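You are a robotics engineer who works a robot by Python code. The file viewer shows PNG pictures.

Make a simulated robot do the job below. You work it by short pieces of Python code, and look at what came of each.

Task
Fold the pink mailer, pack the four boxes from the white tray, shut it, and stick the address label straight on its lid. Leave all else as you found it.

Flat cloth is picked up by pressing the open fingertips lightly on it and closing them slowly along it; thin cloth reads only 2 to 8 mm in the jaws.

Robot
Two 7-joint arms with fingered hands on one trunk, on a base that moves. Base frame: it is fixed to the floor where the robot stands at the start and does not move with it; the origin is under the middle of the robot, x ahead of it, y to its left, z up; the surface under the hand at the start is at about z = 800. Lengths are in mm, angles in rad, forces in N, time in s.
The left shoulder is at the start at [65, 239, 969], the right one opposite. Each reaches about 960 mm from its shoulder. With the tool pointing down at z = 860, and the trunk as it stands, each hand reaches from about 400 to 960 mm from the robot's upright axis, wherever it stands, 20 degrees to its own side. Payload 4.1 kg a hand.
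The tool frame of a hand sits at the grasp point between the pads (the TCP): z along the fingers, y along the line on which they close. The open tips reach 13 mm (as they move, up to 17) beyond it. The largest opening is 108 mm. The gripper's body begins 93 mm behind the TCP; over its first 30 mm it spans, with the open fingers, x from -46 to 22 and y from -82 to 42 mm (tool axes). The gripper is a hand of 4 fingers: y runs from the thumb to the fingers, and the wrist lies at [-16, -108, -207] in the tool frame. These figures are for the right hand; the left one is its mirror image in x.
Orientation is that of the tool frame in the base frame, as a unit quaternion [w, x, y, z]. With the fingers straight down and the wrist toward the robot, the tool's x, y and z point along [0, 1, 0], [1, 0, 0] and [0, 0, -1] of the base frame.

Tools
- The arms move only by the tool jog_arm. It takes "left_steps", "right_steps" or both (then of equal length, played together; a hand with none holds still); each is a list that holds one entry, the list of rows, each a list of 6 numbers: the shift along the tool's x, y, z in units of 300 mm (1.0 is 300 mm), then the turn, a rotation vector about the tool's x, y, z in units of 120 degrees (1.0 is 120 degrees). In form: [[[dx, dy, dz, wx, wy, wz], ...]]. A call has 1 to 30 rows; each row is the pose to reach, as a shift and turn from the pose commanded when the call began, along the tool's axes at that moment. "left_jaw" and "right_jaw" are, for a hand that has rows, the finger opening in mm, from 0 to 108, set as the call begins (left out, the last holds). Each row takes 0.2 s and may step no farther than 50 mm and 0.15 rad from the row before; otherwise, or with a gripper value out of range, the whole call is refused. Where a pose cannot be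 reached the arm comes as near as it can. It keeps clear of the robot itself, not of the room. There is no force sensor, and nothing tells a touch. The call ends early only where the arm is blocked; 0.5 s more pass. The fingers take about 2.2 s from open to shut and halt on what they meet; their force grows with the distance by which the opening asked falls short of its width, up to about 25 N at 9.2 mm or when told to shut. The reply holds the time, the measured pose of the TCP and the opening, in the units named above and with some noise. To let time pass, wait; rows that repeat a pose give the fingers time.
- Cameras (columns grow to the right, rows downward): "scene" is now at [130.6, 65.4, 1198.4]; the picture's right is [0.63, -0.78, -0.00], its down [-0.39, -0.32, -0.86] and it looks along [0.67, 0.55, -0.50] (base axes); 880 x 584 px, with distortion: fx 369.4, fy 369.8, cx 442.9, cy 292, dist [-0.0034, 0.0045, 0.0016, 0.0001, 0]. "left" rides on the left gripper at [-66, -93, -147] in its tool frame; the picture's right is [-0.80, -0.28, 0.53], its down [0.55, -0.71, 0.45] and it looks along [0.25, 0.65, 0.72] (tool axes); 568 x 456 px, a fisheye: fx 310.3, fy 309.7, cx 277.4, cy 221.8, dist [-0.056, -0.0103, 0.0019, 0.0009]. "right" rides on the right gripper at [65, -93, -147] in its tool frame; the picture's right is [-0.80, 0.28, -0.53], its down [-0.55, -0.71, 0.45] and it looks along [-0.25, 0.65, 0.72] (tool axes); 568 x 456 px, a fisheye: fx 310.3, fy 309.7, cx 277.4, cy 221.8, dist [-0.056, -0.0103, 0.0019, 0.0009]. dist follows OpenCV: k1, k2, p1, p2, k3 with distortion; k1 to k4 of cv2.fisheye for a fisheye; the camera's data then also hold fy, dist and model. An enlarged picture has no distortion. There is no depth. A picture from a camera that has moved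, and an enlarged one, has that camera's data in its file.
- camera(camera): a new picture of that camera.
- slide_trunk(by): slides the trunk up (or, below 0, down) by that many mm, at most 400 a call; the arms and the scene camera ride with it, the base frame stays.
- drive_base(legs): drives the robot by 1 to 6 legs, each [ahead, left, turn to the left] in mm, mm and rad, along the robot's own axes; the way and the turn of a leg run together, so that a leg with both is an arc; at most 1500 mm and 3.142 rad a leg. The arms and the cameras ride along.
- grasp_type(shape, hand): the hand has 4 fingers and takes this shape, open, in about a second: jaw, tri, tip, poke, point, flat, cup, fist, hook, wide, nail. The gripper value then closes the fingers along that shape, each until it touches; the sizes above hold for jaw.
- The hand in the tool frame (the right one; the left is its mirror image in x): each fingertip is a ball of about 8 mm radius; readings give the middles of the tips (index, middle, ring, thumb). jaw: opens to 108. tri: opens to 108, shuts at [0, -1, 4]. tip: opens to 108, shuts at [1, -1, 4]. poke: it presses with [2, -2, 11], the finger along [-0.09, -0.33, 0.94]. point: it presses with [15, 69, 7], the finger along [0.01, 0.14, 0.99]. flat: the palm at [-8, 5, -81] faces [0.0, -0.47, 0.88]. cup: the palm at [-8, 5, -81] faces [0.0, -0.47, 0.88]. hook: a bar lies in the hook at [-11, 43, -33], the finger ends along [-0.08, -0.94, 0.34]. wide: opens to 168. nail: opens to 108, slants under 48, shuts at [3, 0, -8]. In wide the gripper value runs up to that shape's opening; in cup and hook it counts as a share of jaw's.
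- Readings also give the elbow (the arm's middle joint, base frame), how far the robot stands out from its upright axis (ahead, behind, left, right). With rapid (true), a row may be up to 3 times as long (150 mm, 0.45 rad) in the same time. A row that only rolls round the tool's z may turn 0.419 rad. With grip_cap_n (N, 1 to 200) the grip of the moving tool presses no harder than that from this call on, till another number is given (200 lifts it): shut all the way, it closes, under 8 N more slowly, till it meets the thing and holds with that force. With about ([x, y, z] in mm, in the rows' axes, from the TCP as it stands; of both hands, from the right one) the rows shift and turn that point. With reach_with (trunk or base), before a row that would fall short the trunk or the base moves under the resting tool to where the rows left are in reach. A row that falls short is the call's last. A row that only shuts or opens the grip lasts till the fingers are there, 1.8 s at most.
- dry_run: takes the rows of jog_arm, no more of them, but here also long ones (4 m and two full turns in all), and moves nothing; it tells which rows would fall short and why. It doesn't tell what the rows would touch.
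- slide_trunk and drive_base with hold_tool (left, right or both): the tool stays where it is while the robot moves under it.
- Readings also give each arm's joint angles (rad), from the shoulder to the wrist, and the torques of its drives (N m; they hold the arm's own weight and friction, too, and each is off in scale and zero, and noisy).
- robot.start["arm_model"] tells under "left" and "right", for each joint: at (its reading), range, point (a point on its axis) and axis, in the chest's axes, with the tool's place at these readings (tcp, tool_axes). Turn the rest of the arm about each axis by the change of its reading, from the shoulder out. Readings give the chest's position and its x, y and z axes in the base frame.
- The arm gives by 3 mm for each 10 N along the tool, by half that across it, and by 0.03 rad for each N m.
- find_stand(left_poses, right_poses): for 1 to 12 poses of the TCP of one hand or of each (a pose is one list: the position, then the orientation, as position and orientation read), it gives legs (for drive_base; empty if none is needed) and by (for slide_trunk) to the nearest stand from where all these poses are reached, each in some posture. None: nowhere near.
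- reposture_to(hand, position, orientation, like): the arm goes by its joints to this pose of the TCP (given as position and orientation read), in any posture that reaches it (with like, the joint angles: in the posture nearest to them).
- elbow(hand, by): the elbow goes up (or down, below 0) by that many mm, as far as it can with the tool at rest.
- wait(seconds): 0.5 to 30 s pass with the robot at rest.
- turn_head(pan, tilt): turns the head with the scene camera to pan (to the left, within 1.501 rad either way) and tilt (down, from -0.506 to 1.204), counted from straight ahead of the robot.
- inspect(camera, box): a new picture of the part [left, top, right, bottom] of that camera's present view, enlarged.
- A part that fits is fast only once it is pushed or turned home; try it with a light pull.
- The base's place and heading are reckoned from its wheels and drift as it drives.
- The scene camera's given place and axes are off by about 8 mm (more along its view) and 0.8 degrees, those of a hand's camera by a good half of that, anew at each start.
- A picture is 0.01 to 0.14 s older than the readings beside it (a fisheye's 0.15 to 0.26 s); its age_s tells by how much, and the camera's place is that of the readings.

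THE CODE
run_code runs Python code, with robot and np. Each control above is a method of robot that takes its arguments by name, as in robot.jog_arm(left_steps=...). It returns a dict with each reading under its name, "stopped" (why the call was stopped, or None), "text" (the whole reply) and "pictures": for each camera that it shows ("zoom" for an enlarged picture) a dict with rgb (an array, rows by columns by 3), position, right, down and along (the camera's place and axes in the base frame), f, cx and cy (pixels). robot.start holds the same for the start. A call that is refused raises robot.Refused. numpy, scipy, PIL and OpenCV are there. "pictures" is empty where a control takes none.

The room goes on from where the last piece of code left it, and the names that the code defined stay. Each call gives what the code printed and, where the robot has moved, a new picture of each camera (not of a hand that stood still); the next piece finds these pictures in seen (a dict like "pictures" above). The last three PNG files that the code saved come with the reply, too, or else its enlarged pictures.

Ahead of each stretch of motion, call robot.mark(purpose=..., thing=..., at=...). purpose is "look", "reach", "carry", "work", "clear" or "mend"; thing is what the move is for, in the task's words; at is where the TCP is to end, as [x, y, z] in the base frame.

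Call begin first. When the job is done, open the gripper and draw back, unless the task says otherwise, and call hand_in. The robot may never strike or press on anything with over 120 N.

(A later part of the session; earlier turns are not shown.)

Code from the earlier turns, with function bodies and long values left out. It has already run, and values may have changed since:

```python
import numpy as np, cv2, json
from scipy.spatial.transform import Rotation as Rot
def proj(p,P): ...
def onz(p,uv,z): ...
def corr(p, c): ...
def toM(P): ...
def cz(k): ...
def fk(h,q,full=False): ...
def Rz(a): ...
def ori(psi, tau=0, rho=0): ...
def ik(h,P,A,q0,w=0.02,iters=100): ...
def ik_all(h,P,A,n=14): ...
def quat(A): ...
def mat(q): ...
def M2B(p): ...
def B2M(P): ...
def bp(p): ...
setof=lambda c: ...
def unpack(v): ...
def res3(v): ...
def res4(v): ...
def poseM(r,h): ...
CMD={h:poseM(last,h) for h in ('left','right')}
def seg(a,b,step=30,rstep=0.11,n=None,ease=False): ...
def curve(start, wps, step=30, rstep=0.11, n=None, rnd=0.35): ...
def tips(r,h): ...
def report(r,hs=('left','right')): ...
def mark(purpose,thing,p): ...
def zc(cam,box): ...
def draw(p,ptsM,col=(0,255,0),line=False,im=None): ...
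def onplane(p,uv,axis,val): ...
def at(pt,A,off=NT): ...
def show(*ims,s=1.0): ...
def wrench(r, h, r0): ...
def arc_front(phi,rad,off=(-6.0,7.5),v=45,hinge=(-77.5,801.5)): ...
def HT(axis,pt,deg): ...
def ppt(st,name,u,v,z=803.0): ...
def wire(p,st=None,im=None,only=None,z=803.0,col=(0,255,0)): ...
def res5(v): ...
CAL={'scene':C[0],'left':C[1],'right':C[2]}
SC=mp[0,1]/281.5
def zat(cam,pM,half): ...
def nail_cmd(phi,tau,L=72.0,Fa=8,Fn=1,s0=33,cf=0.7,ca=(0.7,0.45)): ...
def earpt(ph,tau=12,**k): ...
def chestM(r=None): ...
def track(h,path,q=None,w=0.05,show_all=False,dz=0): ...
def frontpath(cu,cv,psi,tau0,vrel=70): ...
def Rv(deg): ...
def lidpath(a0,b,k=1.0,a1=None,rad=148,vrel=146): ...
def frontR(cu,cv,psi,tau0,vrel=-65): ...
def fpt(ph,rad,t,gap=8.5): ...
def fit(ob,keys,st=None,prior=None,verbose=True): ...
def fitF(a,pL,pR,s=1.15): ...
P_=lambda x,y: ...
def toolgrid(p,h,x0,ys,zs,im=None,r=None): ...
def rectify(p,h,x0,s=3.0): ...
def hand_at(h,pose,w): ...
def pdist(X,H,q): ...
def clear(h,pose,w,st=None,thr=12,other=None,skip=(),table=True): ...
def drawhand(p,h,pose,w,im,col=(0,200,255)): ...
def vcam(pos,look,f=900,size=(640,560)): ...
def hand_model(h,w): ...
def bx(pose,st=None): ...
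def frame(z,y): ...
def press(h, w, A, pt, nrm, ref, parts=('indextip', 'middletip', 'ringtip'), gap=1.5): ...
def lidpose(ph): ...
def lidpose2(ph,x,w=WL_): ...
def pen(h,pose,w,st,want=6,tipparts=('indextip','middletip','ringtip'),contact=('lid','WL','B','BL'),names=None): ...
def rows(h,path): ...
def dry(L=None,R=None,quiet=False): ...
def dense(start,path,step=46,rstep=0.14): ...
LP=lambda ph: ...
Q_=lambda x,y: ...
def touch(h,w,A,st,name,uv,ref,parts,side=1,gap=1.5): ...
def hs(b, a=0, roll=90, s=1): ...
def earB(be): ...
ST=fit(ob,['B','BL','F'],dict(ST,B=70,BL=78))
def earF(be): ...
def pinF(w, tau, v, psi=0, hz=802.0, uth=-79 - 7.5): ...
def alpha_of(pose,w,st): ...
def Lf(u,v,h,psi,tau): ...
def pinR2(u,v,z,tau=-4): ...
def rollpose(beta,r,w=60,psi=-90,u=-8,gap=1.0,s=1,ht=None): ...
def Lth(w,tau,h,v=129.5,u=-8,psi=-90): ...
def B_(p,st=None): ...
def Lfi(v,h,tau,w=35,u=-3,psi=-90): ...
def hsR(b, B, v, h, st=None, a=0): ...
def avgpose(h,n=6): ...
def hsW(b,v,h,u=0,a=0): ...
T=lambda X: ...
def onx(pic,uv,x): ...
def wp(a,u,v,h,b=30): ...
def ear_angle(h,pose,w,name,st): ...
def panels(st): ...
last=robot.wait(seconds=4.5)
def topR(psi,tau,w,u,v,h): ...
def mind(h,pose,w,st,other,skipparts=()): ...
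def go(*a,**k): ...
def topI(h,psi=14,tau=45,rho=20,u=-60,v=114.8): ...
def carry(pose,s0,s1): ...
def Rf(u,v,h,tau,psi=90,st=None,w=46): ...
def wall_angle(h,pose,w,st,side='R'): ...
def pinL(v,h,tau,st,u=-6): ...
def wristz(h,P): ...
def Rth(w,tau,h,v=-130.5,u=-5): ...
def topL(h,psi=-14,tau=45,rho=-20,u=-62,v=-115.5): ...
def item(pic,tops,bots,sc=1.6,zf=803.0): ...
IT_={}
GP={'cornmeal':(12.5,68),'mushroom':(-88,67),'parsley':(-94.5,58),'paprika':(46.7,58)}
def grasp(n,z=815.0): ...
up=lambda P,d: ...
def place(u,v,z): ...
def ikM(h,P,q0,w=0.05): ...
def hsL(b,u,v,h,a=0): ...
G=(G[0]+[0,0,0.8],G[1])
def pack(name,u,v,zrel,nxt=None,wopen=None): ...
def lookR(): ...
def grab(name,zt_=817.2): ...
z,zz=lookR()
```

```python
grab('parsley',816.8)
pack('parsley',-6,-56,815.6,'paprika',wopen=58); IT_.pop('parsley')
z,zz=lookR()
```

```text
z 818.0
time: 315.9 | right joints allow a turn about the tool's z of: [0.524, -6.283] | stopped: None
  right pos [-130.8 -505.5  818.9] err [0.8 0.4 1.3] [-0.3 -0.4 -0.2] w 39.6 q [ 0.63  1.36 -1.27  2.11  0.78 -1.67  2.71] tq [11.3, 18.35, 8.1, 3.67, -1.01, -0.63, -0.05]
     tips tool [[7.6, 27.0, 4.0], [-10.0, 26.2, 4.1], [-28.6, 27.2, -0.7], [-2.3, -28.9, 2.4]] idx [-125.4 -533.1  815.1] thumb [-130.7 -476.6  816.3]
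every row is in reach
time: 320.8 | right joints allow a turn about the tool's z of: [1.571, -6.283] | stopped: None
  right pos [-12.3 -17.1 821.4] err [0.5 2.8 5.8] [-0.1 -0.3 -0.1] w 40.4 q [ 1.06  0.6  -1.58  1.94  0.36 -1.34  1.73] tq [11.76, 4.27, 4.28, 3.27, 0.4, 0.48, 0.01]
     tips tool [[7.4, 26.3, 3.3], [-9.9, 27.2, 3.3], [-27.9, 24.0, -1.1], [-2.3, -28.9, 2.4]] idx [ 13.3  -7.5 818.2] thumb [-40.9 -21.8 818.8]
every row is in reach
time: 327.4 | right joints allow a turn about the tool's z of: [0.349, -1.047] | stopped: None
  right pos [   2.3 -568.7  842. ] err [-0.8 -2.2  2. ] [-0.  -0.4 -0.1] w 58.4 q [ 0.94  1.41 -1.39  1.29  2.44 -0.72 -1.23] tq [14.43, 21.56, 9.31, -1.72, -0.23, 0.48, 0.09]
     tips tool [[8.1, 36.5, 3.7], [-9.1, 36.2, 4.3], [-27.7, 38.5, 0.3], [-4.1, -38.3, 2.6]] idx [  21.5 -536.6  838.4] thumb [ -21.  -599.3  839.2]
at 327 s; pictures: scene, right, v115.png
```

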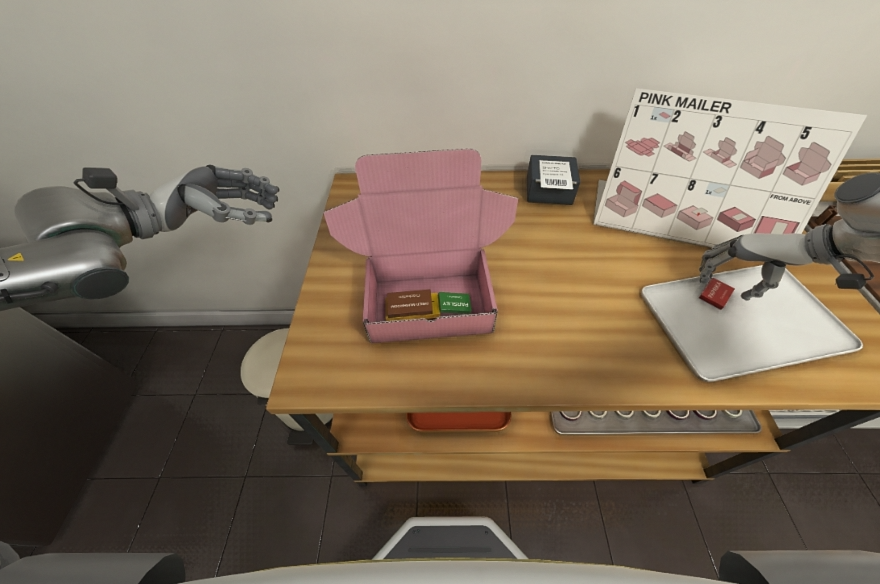

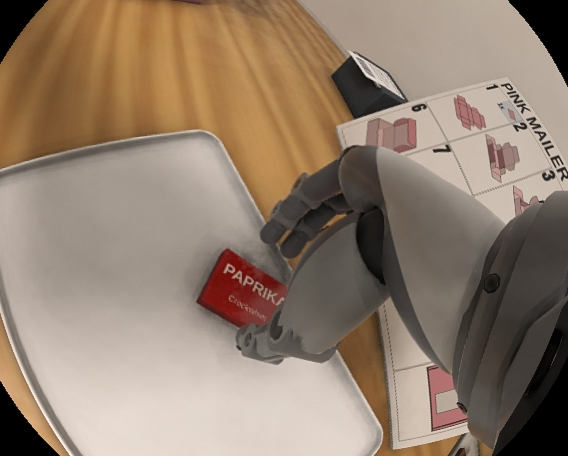

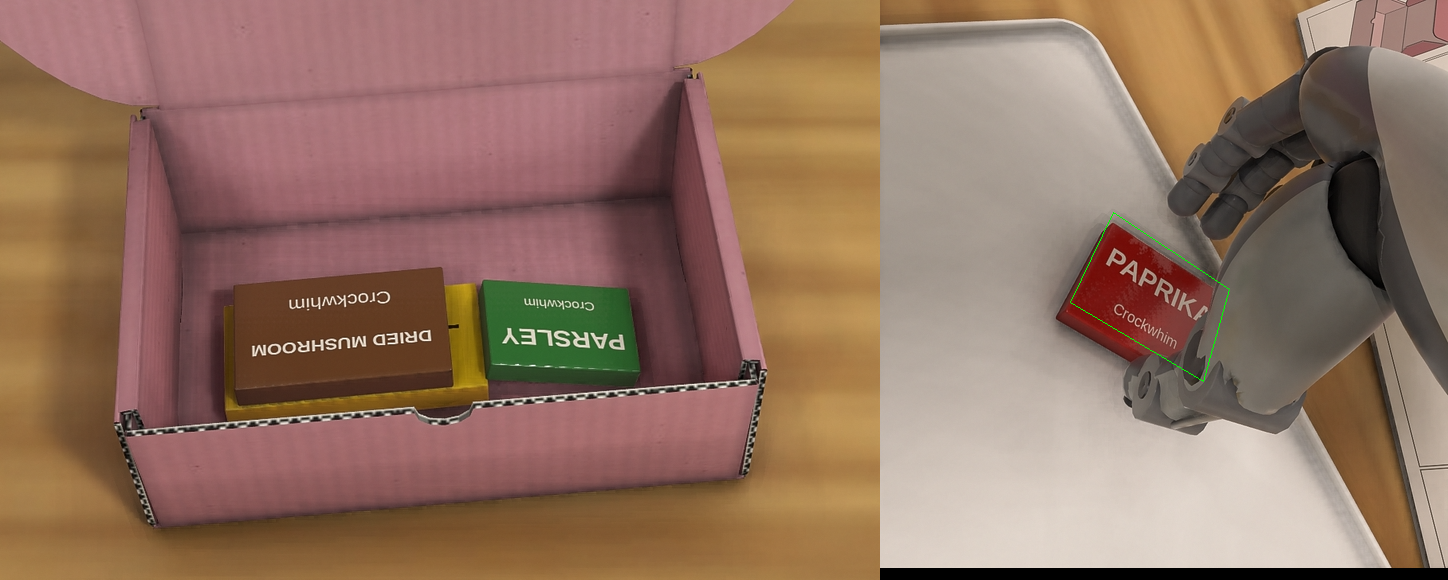

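```python
d=IT_['paprika']; P_a=B2M(onz(zz,(230,222),816.5)); P_b=B2M(onz(zz,(182,309),816.5))
near=lambda X:d['T'][np.argmin(np.linalg.norm(d['T'][:,:2]-X[:2],axis=1))]
dd=((P_a-near(P_a))+(P_b-near(P_b)))/2; dd[2]=0; print(dd); d['c']=d['c']+dd
T=np.array([B_(B2M(onz(z,uv,zz_))) for uv,zz_ in (((482,281),827),((632,289),815),((638,369),815),((485,362),827))]); print('parsley',T.round(0))
grab('paprika',816.6)
t=np.array(last['right_fingertips']); yc=(t[:2,1].mean()+t[3,1])/2
PP=lambda v,z_:bx(at([-7,v,z_],ori(0),np.array([-4.,yc,0])))
cur=CMD['right']; a=(np.r_[cur[0][:2],905],cur[1]); b=PP(-54,940); mid=(np.r_[PP(-170,0)[0][:2],936],seg(a,b,n=10)[7][1])
RR=curve(cur,[a,mid,b,PP(-54,850)],step=46,rstep=0.14)+[PP(-54,842),PP(-55,837),PP(-59,835),PP(-64,833),PP(-66,829),PP(-65,827)]
for P in RR:
    x=clear('right',P,44,ST,thr=3,skip=('base',),table=False)
    if x: print(B_(P[0]).round(0),x)
assert dry(R=RR)
mark('carry','paprika box',RR[-1][0]); go(R=RR)
z=zat('scene',np.array([-10,30,840.]),60); zr=corr(robot.camera(camera='right')['pictures']['right'],CAL['right']); zl=zat('left',np.array([-10,-20,820.]),60); show(zr['rgb'],zl['rgb'])
```

```text
[-4.87569909 -3.76682117  0.        ]
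parsley [[ 16. -21. 827.]
 [ 14. -86. 815.]
 [-28. -83. 815.]
 [-27. -19. 827.]]
z 816.9
time: 329.4 | right joints allow a turn about the tool's z of: [0.524, -0.873] | stopped: None
  right pos [  -2.4 -567.7  817.5] err [-1.1  0.9  2.6] [-0.1 -0.5 -0.1] w 42.3 q [ 0.91  1.37 -1.39  1.24  2.47 -0.7  -1.28] tq [12.73, 21.37, 7.57, -1.44, -0.34, 0.29, 0.07]
     tips tool [[8.9, 27.2, 5.3], [-9.6, 28.6, 3.7], [-28.3, 26.3, 2.1], [-3.7, -30.8, 2.8]] idx [   9.9 -541.9  812.3] thumb [ -20.8 -592.7  814.6]
every row is in reach
time: 334.9 | right joints allow a turn about the tool's z of: [1.571, -6.283] | stopped: None
  right pos [-11.9 -27.5 827.8] err [0.8 1.4 0.8] [ 0.  -0.4  0.2] w 40.5 q [ 1.09  0.64 -1.61  1.97  0.37 -1.32  1.75] tq [15.24, 8.66, 8.22, 3.52, -0.81, -0.36, -0.03]
     tips tool [[8.3, 26.5, 4.0], [-9.4, 25.7, 3.1], [-27.7, 25.2, -0.3], [-1.6, -29.0, 2.9]] idx [ 13.8 -16.9 824. ] thumb [-40.6 -31.6 824.7]
at 335 s; pictures: scene, right, v116.png
```

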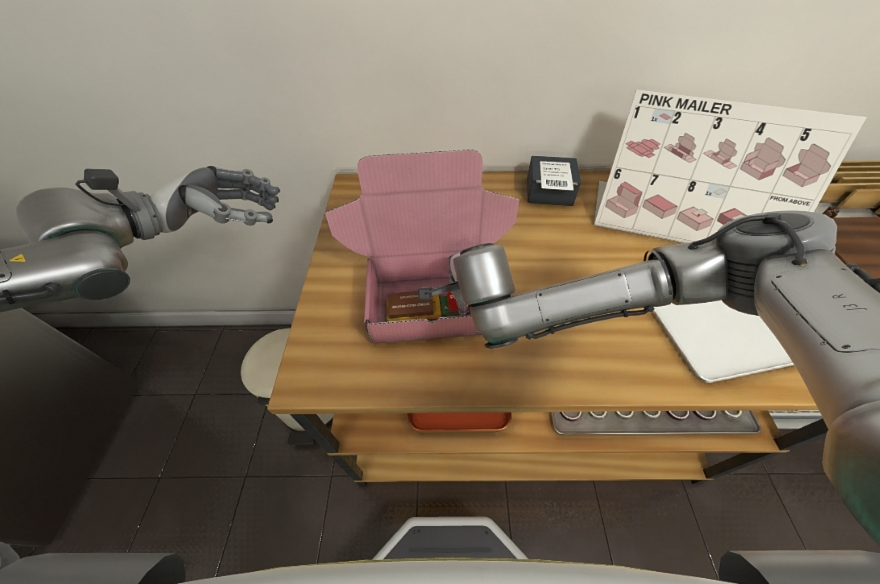

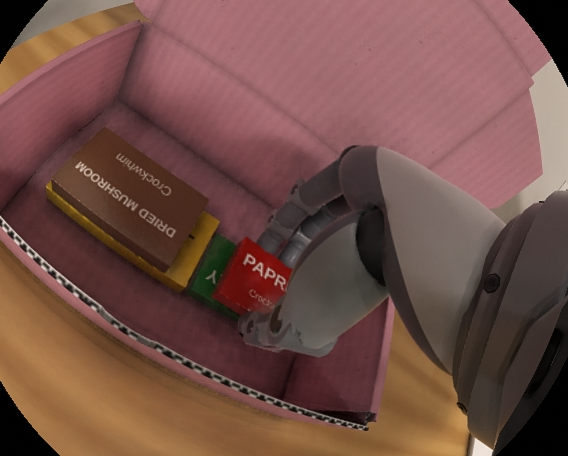

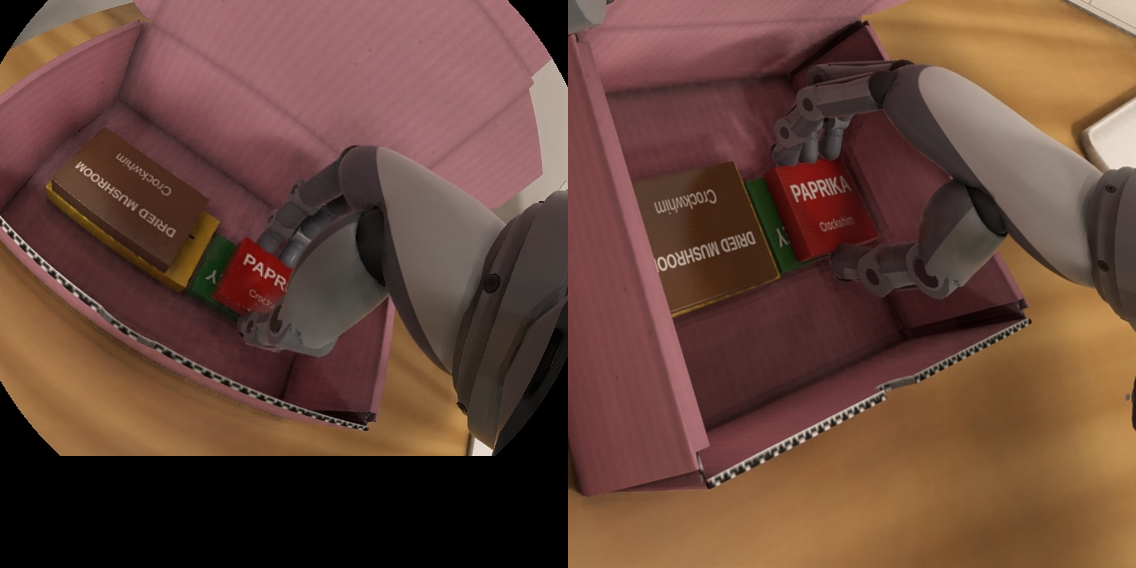

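```python
z=zat('scene',np.array([20,30,950.]),130); zl=zat('left',np.array([60,80,960.]),130)
show(wire(z),wire(zl))
```

```text
at 335 s; pictures: v117.png
```

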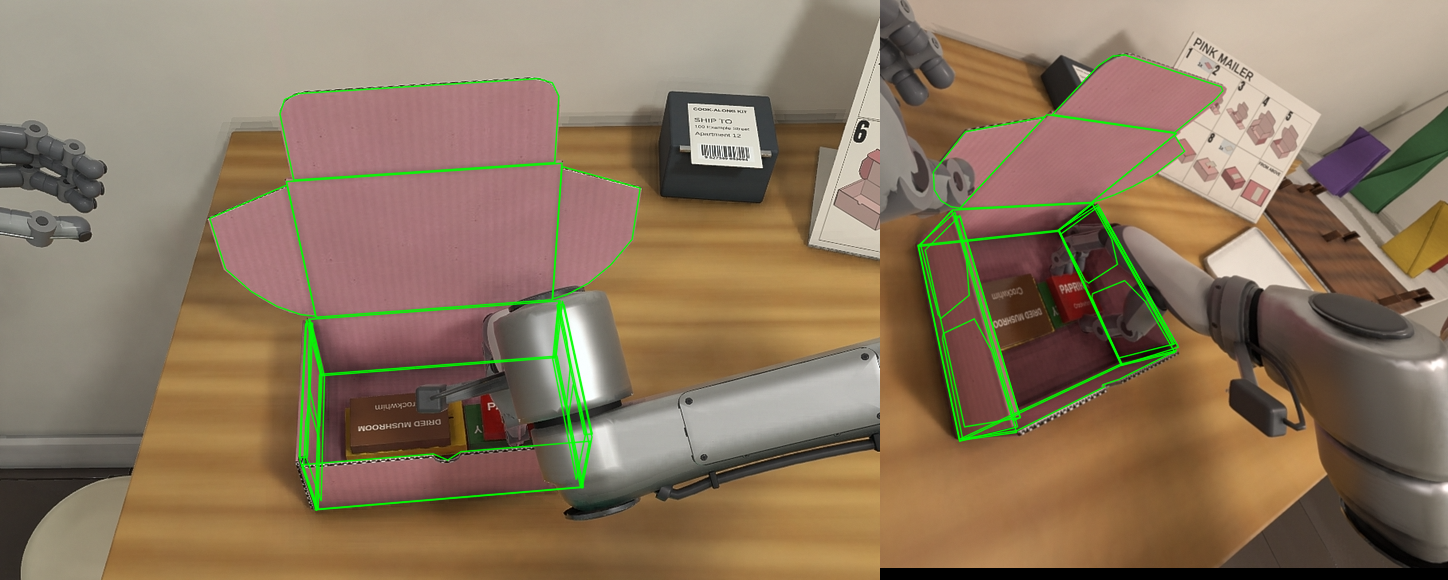

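```python
def onpanel(st,name,uf,v,A_box,ref=np.zeros(3),dn=0):
    H=panels(st)[name][0]; return at((H@[uf*SC,v*SC,801.5+dn,1])[:3],Rz(np.radians(st['yaw']))@A_box,np.array(ref,float))
def Aside(b,s=1,yaw=0,tilt=0):
    # hand from the side (s=1 left), pointing down by b, turned forward by yaw, leaned back by tilt
    A=frame([0,-s*np.cos(np.radians(b)),-np.sin(np.radians(b))],[1,0,0])
    return Rot.from_euler('y',tilt,degrees=True).as_matrix()@Rz(np.radians(s*yaw))@A
Lg=onpanel(ST,'lid',156+120,101,Aside(15,1,0,4))
Lpre=(Lg[0]-Lg[1][:,2]*95,Lg[1])
LL=curve(CMD['left'],[Lpre,Lg],step=30)
for P in LL: print(B_(P[0]).round(0),clear('left',P,40,ST,thr=8))
print('closed',clear('left',Lg,3,ST,thr=8))
def tuckR(th,r=55,tau=25,v=52,w=58):
    s_=dict(ST,tuck=th); return onpanel(s_,'tuck',303+r,v,ori(0,tau),[-0.5,w/2+8,4.],dn=-9)
TA=[tuckR(th,tau=ta) for th,ta in ((-3,22),(15,24),(35,25),(55,25),(75,25),(95,24),(112,22))]
for th,P in zip((0,15,35,55,75,95,112),TA): print(th,B_(P[0]).round(0),clear('right',P,58,dict(ST,tuck=th),thr=8,other=(Lg,3)),clear('left',Lg,3,dict(ST,tuck=th),thr=6,skip=('lid','WL')))
P0=PP(-55,828.5)
Ta=(TA[0][0]+[-25,0,62],TA[0][1]); Tb=(TA[0][0]+[10,0,34],TA[0][1])
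RR=curve(P0,[up(P0,95),bx((np.array([5,20,1070.]),ori(0,14))),Ta,Tb,(TA[0][0]+[5,0,0],TA[0][1])],step=36)
for P in RR: print(B_(P[0]).round(0),clear('right',P,58,ST,thr=8,other=(Lg,3)))
dry(LL,RR+curve(RR[-1],TA,step=16))
```

```text
[  57.  237. 1049.] {}
[  72.  219. 1039.] {}
[  86.  198. 1028.] {}
[  93.  170. 1018.] {}
[  93.  143. 1011.] {}
[  92.  119. 1004.] {}
[  92.  101. 1000.] {}
closed {'lid': 'indextip 1', 'WL': 'ringtip 1'}
0 [  74.   52. 1070.] {'tuck': 'ringtip 1'} {}
15 [  57.   52. 1071.] {'tuck': 'ringtip -1'} {}
35 [  38.   52. 1066.] {'tuck': 'indextip 0'} {}
55 [  21.   52. 1056.] {'tuck': 'indextip 0'} {}
75 [   9.   52. 1041.] {'tuck': 'indextip 0'} {}
95 [   3.   52. 1024.] {'tuck': 'indextip 0'} {}
112 [   2.   52. 1008.] {'tuck': 'indextip 0'} {}
[ -6. -51. 848.] {}
[ -6. -51. 873.] {}
[ -5. -51. 900.] {}
[ -5. -45. 931.] {}
[ -3. -33. 961.] {}
[ -1. -18. 992.] {}
[   2.   -3. 1023.] {}
[   4.   12. 1054.] {}
[  15.   27. 1083.] {}
[  32.   41. 1108.] {}
[  52.   53. 1126.] {}
[  74.   52. 1111.] {}
[  82.   52. 1089.] {}
[  79.   52. 1070.] {'tuck': 'ringtip 6'}
every row is in reach
at 335 s; pictures: scene
```

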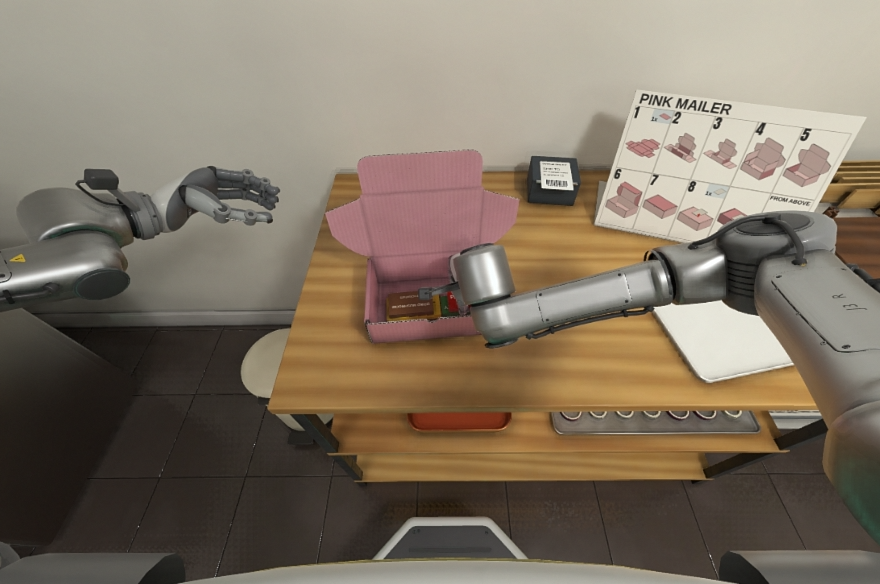

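```python
go(R=[PP(-61,829.5),PP(-55,829),PP(-54,827.5)],quiet=True)
mark('clear','paprika box',up(P0,95)[0])
go(R=[CMD['right']],rj=58,quiet=True)
RR=curve(CMD['right'],[up(P0,95),bx((np.array([5,20,1070.]),ori(0,14))),Ta,Tb,(TA[0][0]+[5,0,0],TA[0][1])],step=38)
LL=[CMD['left']]*2+LL
mark('reach','pink mailer (lid and tuck flap)',RR[-1][0])
go(LL,RR[:len(LL)+1],quiet=True)
rest=RR[len(LL)+1:]
go([Lg]*len(rest),rest,lj=0,grip_cap_n=22)
z=zat('scene',np.array([20,30,950.]),130); zl=corr(robot.camera(camera='left')['pictures']['left'],CAL['left']); show(wire(z),wire(zl))
```

```text
time: 341.5 | left joints allow a turn about the tool's z of: [6.283, -2.967] | right joints allow a turn about the tool's z of: [1.396, -1.396] | stopped: None
  left pos [ 70.4 141.9 998.9] err [-0.3  1.5 -0.6] [ 0.2 -0.   0.1] w 19.9 q [ 0.52  0.99 -0.79  1.93  0.89 -0.22  1.63] tq [22.13, 13.93, 13.65, 4.8, -0.93, 1.19, 0.2]
     tips tool [[-8.7, 14.6, 3.6], [10.4, 14.8, 3.7], [27.2, 12.5, 1.5], [1.2, -20.9, 3.1]] idx [  85.9  137.5 1005.3] thumb [ 49.7 137.4 998.4]
  right pos [  62.1   90.7 1072.6] err [ 0.4 -0.   3. ] [-0.2 -0.2 -0.3] w 57.8 q [ 1.48  0.48 -1.47  1.94  0.43 -1.57  1.78] tq [18.45, 8.1, 11.89, 0.75, -1.56, -0.13, 0.04]
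     tips tool [[8.4, 37.4, 5.1], [-10.3, 37.0, 5.0], [-28.1, 37.1, -0.8], [-4.0, -38.3, 2.5]] idx [  97.9  101.9 1082. ] thumb [  28.    83.9 1055.8]
at 342 s; pictures: scene, right, left, v118.png
```

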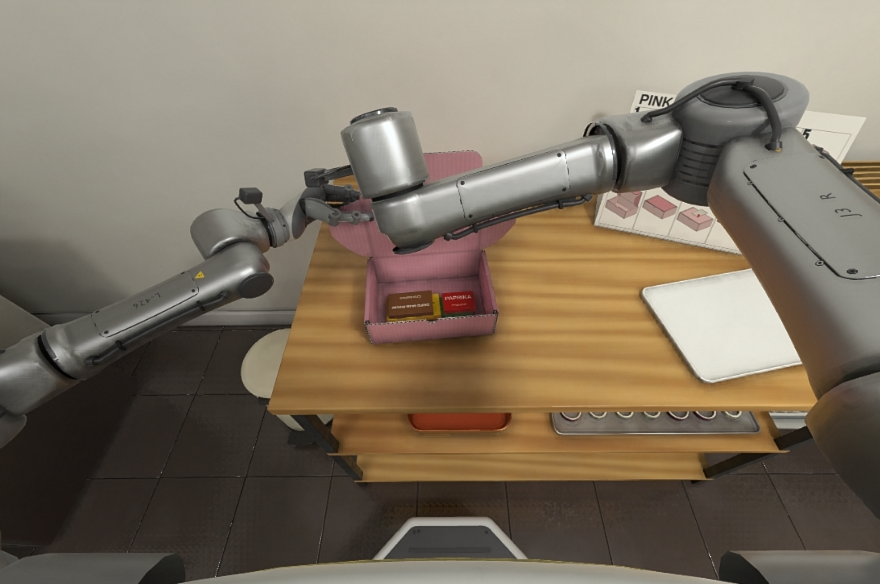

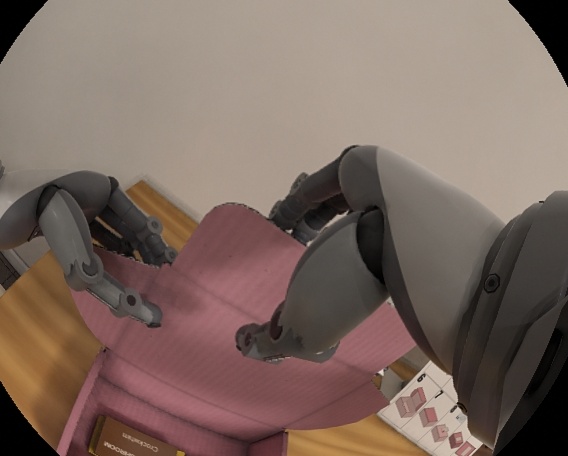

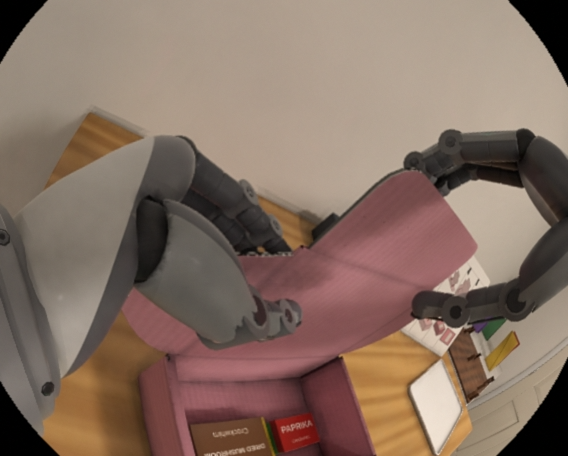

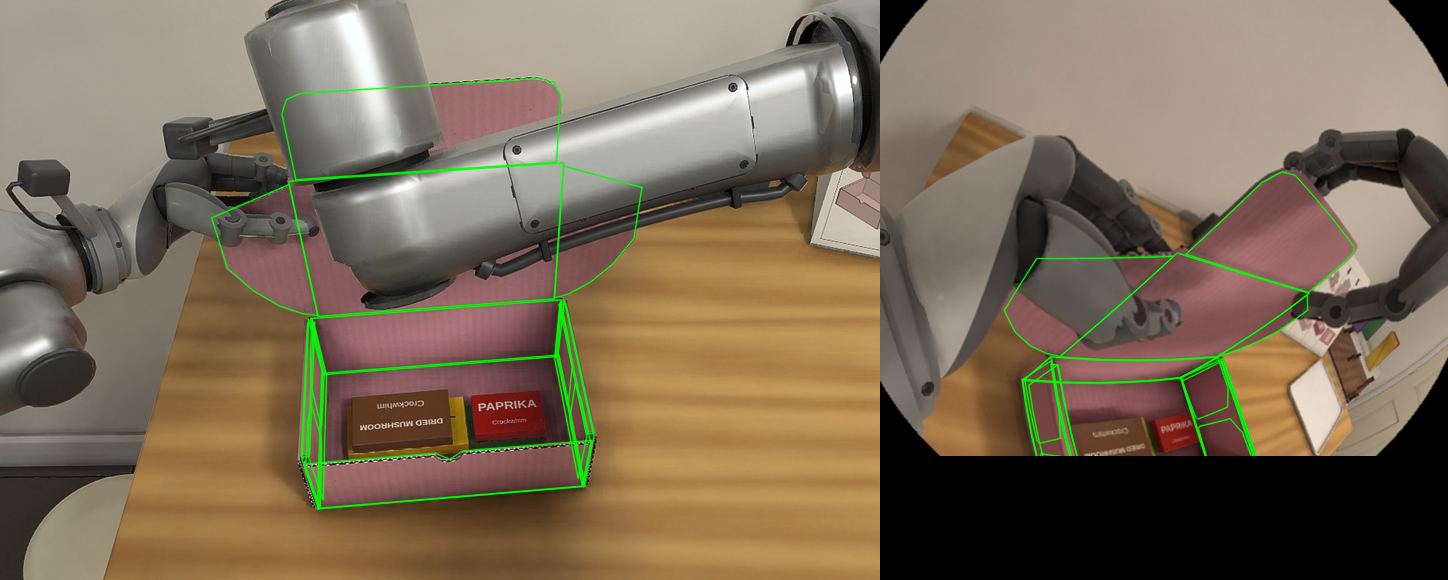

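```python
CMD['right']=(CMD['right'][0]+[0,0,1.5],CMD['right'][1])
RR=[CMD['right']]*2+curve(CMD['right'],TA,step=15)
mark('work','pink mailer (tuck flap)',RR[-1][0])
go([Lg]*len(RR),RR)
s=dict(ST,tuck=112)
z=zat('scene',np.array([20,30,950.]),130); zl=corr(robot.camera(camera='left')['pictures']['left'],CAL['left']); zr=corr(robot.camera(camera='right')['pictures']['right'],CAL['right']); show(wire(z,s)); show(wire(zl,s),wire(zr,s))
```

```text
time: 344.5 | left joints allow a turn about the tool's z of: [6.283, -2.967] | right joints allow a turn about the tool's z of: [1.047, -3.316] | stopped: None
  left pos [ 69.1 142.4 998.7] err [-1.6  2.  -0.8] [ 0.3 -0.4  0. ] w 0.1 q [ 0.52  0.99 -0.8   1.93  0.89 -0.22  1.63] tq [21.25, 14.04, 15.4, 5.32, -0.83, 1.32, 0.52]
     tips tool [[-7.8, 2.1, 3.1], [10.5, 5.5, 4.0], [27.6, 8.2, 0.0], [-0.9, -11.2, 2.6]] idx [  72.   137.6 1005.3] thumb [ 58.2 138.7 999.6]
  right pos [ -14.3   86.9 1009.2] err [0.1 2.2 0.7] [-0.2 -0.8  0.2] w 55.9 q [ 1.37  0.43 -1.59  2.1   0.28 -1.73  1.92] tq [14.78, 5.34, 8.84, 3.57, -0.49, -0.22, 0.09]
     tips tool [[8.6, 35.8, 3.9], [-9.9, 33.8, 3.9], [-28.1, 37.1, -0.8], [-3.5, -37.2, 3.5]] idx [  19.3   98.5 1019.4] thumb [-46.8  80.5 991.6]
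at 344 s; pictures: scene, right, left, v119.png, v120.png
```

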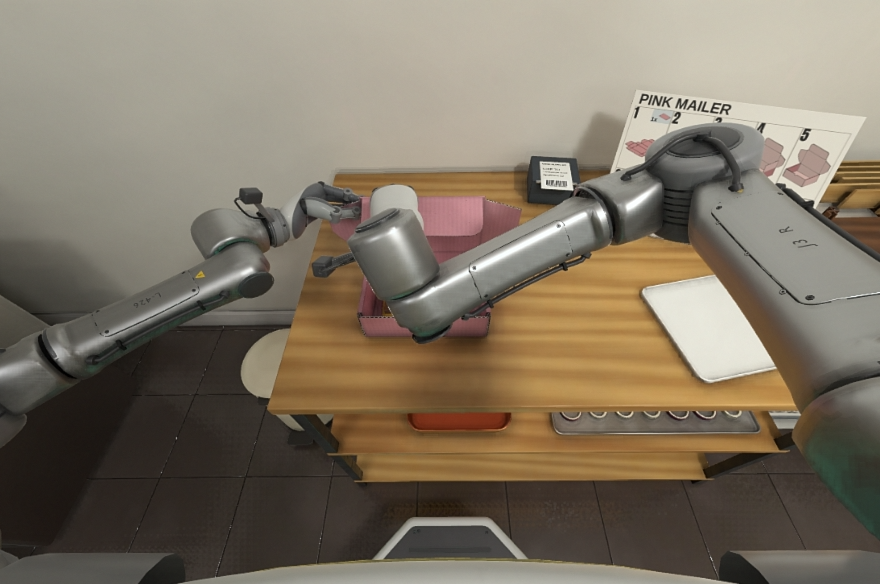

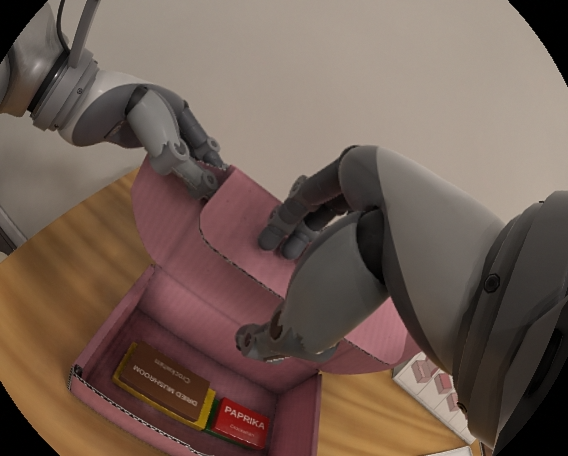

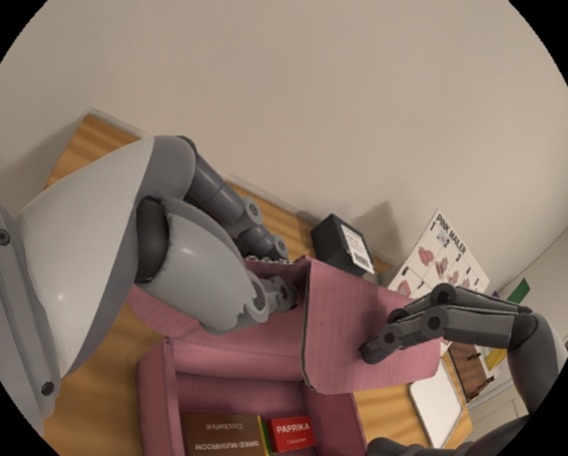

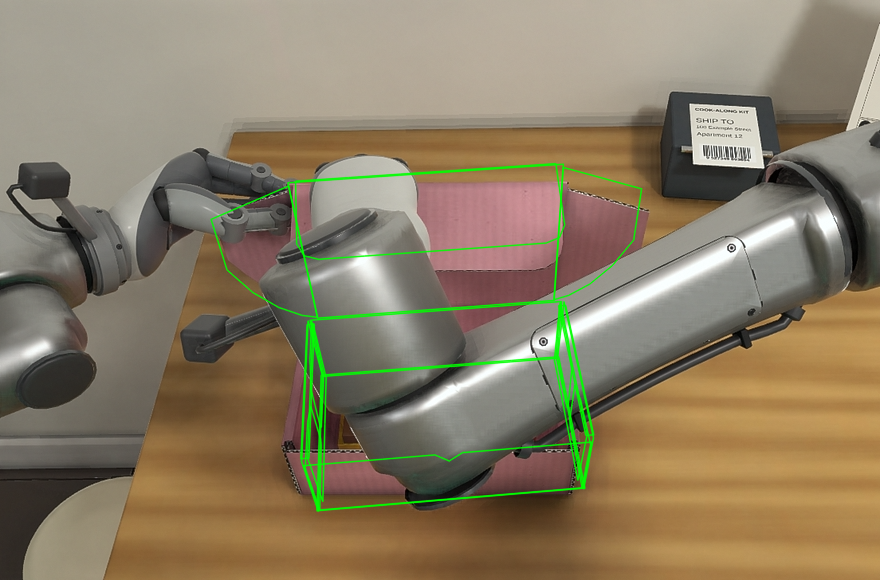

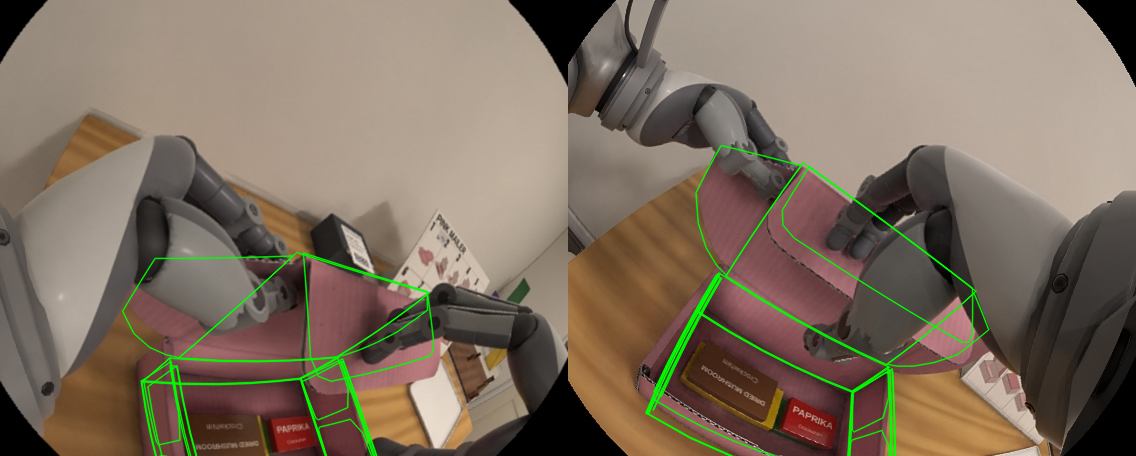

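```python
ob=[(z,'base',(-77.5,120.5,800),(299,494)),(z,'F',(-154.3,117.8,801.5),(291,450)),(z,'F',(-154.3,-117.8,801.5),(573,453)),(z,'WR',(273.3,-178.2),(648,211)),(z,'lid',(302,-110.5,801.5),(567,183)),(z,'tuck',(371,-99,801.5),(553,266)),
(zr,'F',(-154.3,117.8,801.5),(76,373)),(zr,'B',(154,117.8,801.5),(155,266)),(zr,'lid',(302,110.5,801.5),(232,165)),(zr,'tuck',(371,99,801.5),(204,238)),(zr,'B',(154,-117.8,801.5),(320,372)),
(zl,'B',(154,117.8,801.5),(171,337)),(zl,'tuck',(371,99,801.5),(308,388)),(zl,'tuck',(371,-99,801.5),(435,372))]
s=fit(ob,['du','dv','yaw','B','lid','tuck'],s)
show(wire(z,s),wire(zr,s))
```

```text
{'du': -7.2, 'dv': 39.4, 'yaw': -0.7, 'B': 87.9, 'lid': 6.1, 'tuck': 111.3} rms mm 1.8
at 344 s; pictures: v121.png
```

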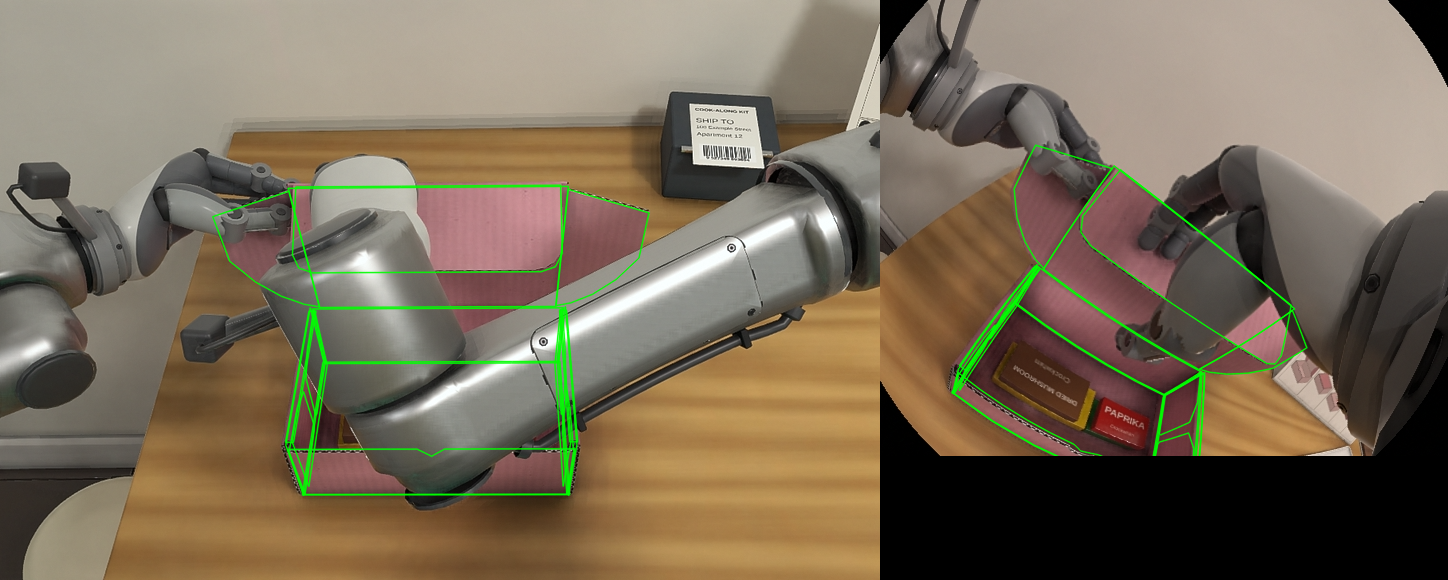

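```python
import inspect as _i
ST.update(s)
print({k:round(float(v),1) for k,v in ST.items()})
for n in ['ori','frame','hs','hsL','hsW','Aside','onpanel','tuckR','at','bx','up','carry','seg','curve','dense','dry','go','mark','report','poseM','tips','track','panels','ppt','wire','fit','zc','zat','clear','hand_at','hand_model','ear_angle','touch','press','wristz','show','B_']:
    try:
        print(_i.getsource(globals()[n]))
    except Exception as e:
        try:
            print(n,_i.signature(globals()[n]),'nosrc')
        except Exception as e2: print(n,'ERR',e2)
```

```text
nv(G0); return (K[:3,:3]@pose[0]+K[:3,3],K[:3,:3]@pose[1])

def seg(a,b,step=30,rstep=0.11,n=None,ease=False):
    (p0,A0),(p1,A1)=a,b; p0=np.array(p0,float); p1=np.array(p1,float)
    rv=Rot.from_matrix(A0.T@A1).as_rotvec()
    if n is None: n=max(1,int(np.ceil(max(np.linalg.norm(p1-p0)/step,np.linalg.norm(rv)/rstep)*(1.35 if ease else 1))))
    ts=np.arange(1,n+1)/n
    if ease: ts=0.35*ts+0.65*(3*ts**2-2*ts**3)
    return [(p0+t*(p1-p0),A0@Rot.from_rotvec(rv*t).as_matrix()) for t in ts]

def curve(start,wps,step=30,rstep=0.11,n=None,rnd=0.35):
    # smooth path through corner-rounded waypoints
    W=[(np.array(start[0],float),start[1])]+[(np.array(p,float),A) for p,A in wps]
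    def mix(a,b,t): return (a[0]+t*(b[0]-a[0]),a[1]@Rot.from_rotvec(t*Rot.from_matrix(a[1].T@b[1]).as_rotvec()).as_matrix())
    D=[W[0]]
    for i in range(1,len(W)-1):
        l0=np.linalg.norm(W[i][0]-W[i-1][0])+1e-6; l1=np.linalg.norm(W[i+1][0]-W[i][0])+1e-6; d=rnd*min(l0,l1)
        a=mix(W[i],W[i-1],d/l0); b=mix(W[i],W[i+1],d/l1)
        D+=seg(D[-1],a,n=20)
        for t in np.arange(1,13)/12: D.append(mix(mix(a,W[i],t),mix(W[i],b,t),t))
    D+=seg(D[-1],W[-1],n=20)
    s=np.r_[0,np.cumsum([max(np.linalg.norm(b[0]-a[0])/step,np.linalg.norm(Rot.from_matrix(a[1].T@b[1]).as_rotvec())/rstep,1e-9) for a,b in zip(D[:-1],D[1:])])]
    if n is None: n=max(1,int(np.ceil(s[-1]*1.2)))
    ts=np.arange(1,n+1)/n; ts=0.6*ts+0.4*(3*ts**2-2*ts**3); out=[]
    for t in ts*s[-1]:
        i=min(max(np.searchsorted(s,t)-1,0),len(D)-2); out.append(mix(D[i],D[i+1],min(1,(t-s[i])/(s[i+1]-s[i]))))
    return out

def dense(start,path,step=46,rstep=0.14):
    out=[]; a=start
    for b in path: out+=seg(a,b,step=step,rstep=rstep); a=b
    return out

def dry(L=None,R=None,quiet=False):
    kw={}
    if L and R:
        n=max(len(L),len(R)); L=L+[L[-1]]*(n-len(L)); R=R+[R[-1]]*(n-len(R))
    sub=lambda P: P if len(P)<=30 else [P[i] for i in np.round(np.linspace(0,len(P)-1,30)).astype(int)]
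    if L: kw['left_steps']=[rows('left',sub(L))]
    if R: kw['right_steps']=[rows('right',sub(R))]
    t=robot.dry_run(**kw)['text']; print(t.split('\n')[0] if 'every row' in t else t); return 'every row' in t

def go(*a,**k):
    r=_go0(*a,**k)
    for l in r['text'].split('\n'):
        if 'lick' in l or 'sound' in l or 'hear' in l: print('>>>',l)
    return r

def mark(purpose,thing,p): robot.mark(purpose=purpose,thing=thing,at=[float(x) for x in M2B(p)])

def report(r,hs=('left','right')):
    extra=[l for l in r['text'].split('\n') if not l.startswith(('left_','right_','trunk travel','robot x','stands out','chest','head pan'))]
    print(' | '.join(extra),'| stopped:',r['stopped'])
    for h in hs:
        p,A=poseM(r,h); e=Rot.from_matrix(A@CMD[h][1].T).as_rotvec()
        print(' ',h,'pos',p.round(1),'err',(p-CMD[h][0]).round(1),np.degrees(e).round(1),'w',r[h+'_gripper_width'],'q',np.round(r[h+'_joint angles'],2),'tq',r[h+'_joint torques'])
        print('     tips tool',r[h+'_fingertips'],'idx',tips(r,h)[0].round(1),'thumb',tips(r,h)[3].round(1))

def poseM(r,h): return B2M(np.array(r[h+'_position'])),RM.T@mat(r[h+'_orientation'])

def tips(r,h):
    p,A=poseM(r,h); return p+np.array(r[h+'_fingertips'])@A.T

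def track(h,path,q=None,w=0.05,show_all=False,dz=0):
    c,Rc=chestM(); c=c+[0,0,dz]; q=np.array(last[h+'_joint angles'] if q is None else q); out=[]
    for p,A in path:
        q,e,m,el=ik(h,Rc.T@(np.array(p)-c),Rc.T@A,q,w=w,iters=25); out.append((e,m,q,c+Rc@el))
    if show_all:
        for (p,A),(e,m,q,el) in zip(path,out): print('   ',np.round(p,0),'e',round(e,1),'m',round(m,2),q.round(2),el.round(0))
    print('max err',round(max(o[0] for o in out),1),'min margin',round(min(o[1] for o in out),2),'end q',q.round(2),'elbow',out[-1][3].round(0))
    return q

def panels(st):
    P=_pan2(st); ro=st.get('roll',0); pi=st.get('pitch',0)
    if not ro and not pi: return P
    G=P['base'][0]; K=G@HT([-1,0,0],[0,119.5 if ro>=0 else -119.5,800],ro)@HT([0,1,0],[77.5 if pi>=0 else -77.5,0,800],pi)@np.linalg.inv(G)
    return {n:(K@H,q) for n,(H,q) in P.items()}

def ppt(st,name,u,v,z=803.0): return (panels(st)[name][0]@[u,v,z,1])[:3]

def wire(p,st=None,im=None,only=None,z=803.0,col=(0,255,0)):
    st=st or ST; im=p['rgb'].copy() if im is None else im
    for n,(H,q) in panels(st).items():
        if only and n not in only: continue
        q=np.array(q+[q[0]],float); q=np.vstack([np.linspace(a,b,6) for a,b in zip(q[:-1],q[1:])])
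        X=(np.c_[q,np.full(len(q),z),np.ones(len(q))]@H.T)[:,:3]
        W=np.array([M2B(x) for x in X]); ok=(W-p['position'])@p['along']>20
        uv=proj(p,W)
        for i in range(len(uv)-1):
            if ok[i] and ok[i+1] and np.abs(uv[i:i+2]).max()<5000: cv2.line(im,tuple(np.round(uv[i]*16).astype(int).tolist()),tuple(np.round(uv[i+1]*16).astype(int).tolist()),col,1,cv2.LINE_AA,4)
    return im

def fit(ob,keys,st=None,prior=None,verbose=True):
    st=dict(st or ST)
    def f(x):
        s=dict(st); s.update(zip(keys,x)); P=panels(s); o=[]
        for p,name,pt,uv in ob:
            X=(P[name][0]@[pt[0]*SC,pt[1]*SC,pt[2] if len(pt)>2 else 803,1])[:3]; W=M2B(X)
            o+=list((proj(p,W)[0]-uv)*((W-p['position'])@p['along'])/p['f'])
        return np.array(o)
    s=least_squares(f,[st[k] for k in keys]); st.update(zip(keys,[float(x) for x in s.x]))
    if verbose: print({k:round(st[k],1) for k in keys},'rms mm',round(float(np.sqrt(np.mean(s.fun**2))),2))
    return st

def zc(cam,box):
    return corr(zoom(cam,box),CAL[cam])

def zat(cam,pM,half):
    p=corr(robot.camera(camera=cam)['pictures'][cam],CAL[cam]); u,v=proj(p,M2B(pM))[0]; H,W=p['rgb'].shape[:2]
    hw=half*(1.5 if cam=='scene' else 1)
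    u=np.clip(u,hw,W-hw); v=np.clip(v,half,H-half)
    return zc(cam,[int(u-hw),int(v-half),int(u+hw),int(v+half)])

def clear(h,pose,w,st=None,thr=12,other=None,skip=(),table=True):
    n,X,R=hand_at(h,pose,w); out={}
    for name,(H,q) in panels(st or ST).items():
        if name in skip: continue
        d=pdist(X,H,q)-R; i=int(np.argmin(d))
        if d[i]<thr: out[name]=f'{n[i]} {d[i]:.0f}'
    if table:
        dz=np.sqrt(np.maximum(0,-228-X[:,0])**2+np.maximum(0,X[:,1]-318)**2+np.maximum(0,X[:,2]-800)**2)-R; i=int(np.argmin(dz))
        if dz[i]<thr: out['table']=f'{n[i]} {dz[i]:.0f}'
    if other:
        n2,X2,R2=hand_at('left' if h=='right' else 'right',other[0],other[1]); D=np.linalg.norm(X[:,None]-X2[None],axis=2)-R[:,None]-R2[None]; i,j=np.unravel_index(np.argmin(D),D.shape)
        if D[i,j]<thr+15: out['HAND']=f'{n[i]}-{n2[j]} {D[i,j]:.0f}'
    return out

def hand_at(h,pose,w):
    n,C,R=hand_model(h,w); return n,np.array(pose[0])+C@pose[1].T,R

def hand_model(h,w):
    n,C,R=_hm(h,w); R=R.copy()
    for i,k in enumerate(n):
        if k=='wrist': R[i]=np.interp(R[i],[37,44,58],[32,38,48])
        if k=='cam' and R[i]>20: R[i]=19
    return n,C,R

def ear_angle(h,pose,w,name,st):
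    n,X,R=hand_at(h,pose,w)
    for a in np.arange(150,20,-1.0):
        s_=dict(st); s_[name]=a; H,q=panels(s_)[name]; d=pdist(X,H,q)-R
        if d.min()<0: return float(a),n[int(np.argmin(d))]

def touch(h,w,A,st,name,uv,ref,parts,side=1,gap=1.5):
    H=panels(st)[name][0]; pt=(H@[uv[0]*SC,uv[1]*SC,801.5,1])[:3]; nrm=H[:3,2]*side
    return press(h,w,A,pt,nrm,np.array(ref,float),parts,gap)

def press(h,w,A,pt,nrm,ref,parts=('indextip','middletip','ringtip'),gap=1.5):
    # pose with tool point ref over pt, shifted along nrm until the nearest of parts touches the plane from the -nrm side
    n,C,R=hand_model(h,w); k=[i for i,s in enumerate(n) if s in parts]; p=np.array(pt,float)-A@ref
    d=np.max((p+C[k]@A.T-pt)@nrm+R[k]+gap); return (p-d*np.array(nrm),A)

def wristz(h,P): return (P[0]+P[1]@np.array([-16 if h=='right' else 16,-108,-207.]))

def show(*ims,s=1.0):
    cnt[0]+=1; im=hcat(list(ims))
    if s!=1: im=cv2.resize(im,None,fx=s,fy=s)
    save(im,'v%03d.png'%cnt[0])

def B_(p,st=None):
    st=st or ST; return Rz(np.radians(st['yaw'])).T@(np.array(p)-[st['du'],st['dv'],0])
at 344 s; pictures: none, as the robot has not moved
```

```python
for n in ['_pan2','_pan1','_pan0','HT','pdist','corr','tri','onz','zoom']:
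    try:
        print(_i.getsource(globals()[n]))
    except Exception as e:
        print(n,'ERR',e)
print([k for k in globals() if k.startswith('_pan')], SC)
ps=corr(robot.camera(camera='scene')['pictures']['scene'],CAL['scene'])
pl=corr(robot.camera(camera='left')['pictures']['left'],CAL['left'])
pr=corr(robot.camera(camera='right')['pictures']['right'],CAL['right'])
show(ps['rgb'],wire(ps))
show(pl['rgb'],pr['rgb'])
report(last)
```

```text
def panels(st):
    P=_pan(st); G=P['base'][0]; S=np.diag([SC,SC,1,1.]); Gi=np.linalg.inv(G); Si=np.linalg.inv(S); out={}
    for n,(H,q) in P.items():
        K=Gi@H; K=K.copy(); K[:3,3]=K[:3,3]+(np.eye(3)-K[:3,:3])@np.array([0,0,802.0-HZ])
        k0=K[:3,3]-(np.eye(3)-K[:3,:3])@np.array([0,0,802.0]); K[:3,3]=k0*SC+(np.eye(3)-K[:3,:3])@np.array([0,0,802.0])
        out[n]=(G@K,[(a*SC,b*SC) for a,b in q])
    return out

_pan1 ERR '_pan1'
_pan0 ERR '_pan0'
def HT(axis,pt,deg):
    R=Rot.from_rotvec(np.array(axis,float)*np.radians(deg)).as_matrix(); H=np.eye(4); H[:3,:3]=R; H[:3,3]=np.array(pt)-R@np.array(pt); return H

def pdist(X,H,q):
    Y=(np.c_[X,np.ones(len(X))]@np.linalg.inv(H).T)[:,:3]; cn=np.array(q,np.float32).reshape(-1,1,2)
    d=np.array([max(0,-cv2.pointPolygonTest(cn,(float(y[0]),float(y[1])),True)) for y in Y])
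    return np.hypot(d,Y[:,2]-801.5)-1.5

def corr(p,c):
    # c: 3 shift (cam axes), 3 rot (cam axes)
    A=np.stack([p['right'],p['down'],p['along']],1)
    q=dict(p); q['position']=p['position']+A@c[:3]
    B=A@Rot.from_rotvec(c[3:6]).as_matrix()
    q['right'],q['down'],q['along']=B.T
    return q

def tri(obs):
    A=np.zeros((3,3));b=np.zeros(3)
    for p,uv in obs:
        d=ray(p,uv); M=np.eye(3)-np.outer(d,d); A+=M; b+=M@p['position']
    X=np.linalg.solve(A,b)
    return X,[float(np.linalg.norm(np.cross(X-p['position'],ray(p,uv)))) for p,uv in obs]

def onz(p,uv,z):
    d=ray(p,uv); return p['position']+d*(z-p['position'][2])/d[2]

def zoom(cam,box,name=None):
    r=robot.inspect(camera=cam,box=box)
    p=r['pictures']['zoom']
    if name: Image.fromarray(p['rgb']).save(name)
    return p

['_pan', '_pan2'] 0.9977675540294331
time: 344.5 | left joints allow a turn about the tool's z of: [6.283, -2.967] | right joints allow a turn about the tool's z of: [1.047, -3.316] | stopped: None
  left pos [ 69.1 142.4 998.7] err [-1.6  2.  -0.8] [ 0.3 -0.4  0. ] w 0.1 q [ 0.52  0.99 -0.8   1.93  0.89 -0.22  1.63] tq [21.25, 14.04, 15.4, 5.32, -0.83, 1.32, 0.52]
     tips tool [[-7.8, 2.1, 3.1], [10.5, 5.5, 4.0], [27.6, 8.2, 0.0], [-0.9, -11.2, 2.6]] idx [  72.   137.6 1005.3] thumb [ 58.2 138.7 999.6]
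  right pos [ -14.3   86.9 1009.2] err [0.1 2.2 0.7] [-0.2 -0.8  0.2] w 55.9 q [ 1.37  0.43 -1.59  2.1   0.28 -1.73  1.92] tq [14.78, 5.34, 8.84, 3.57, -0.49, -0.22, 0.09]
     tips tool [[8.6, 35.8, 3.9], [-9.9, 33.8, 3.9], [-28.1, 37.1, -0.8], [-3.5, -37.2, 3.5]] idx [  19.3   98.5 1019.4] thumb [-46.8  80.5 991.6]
at 344 s; pictures: v122.png, v123.png
```

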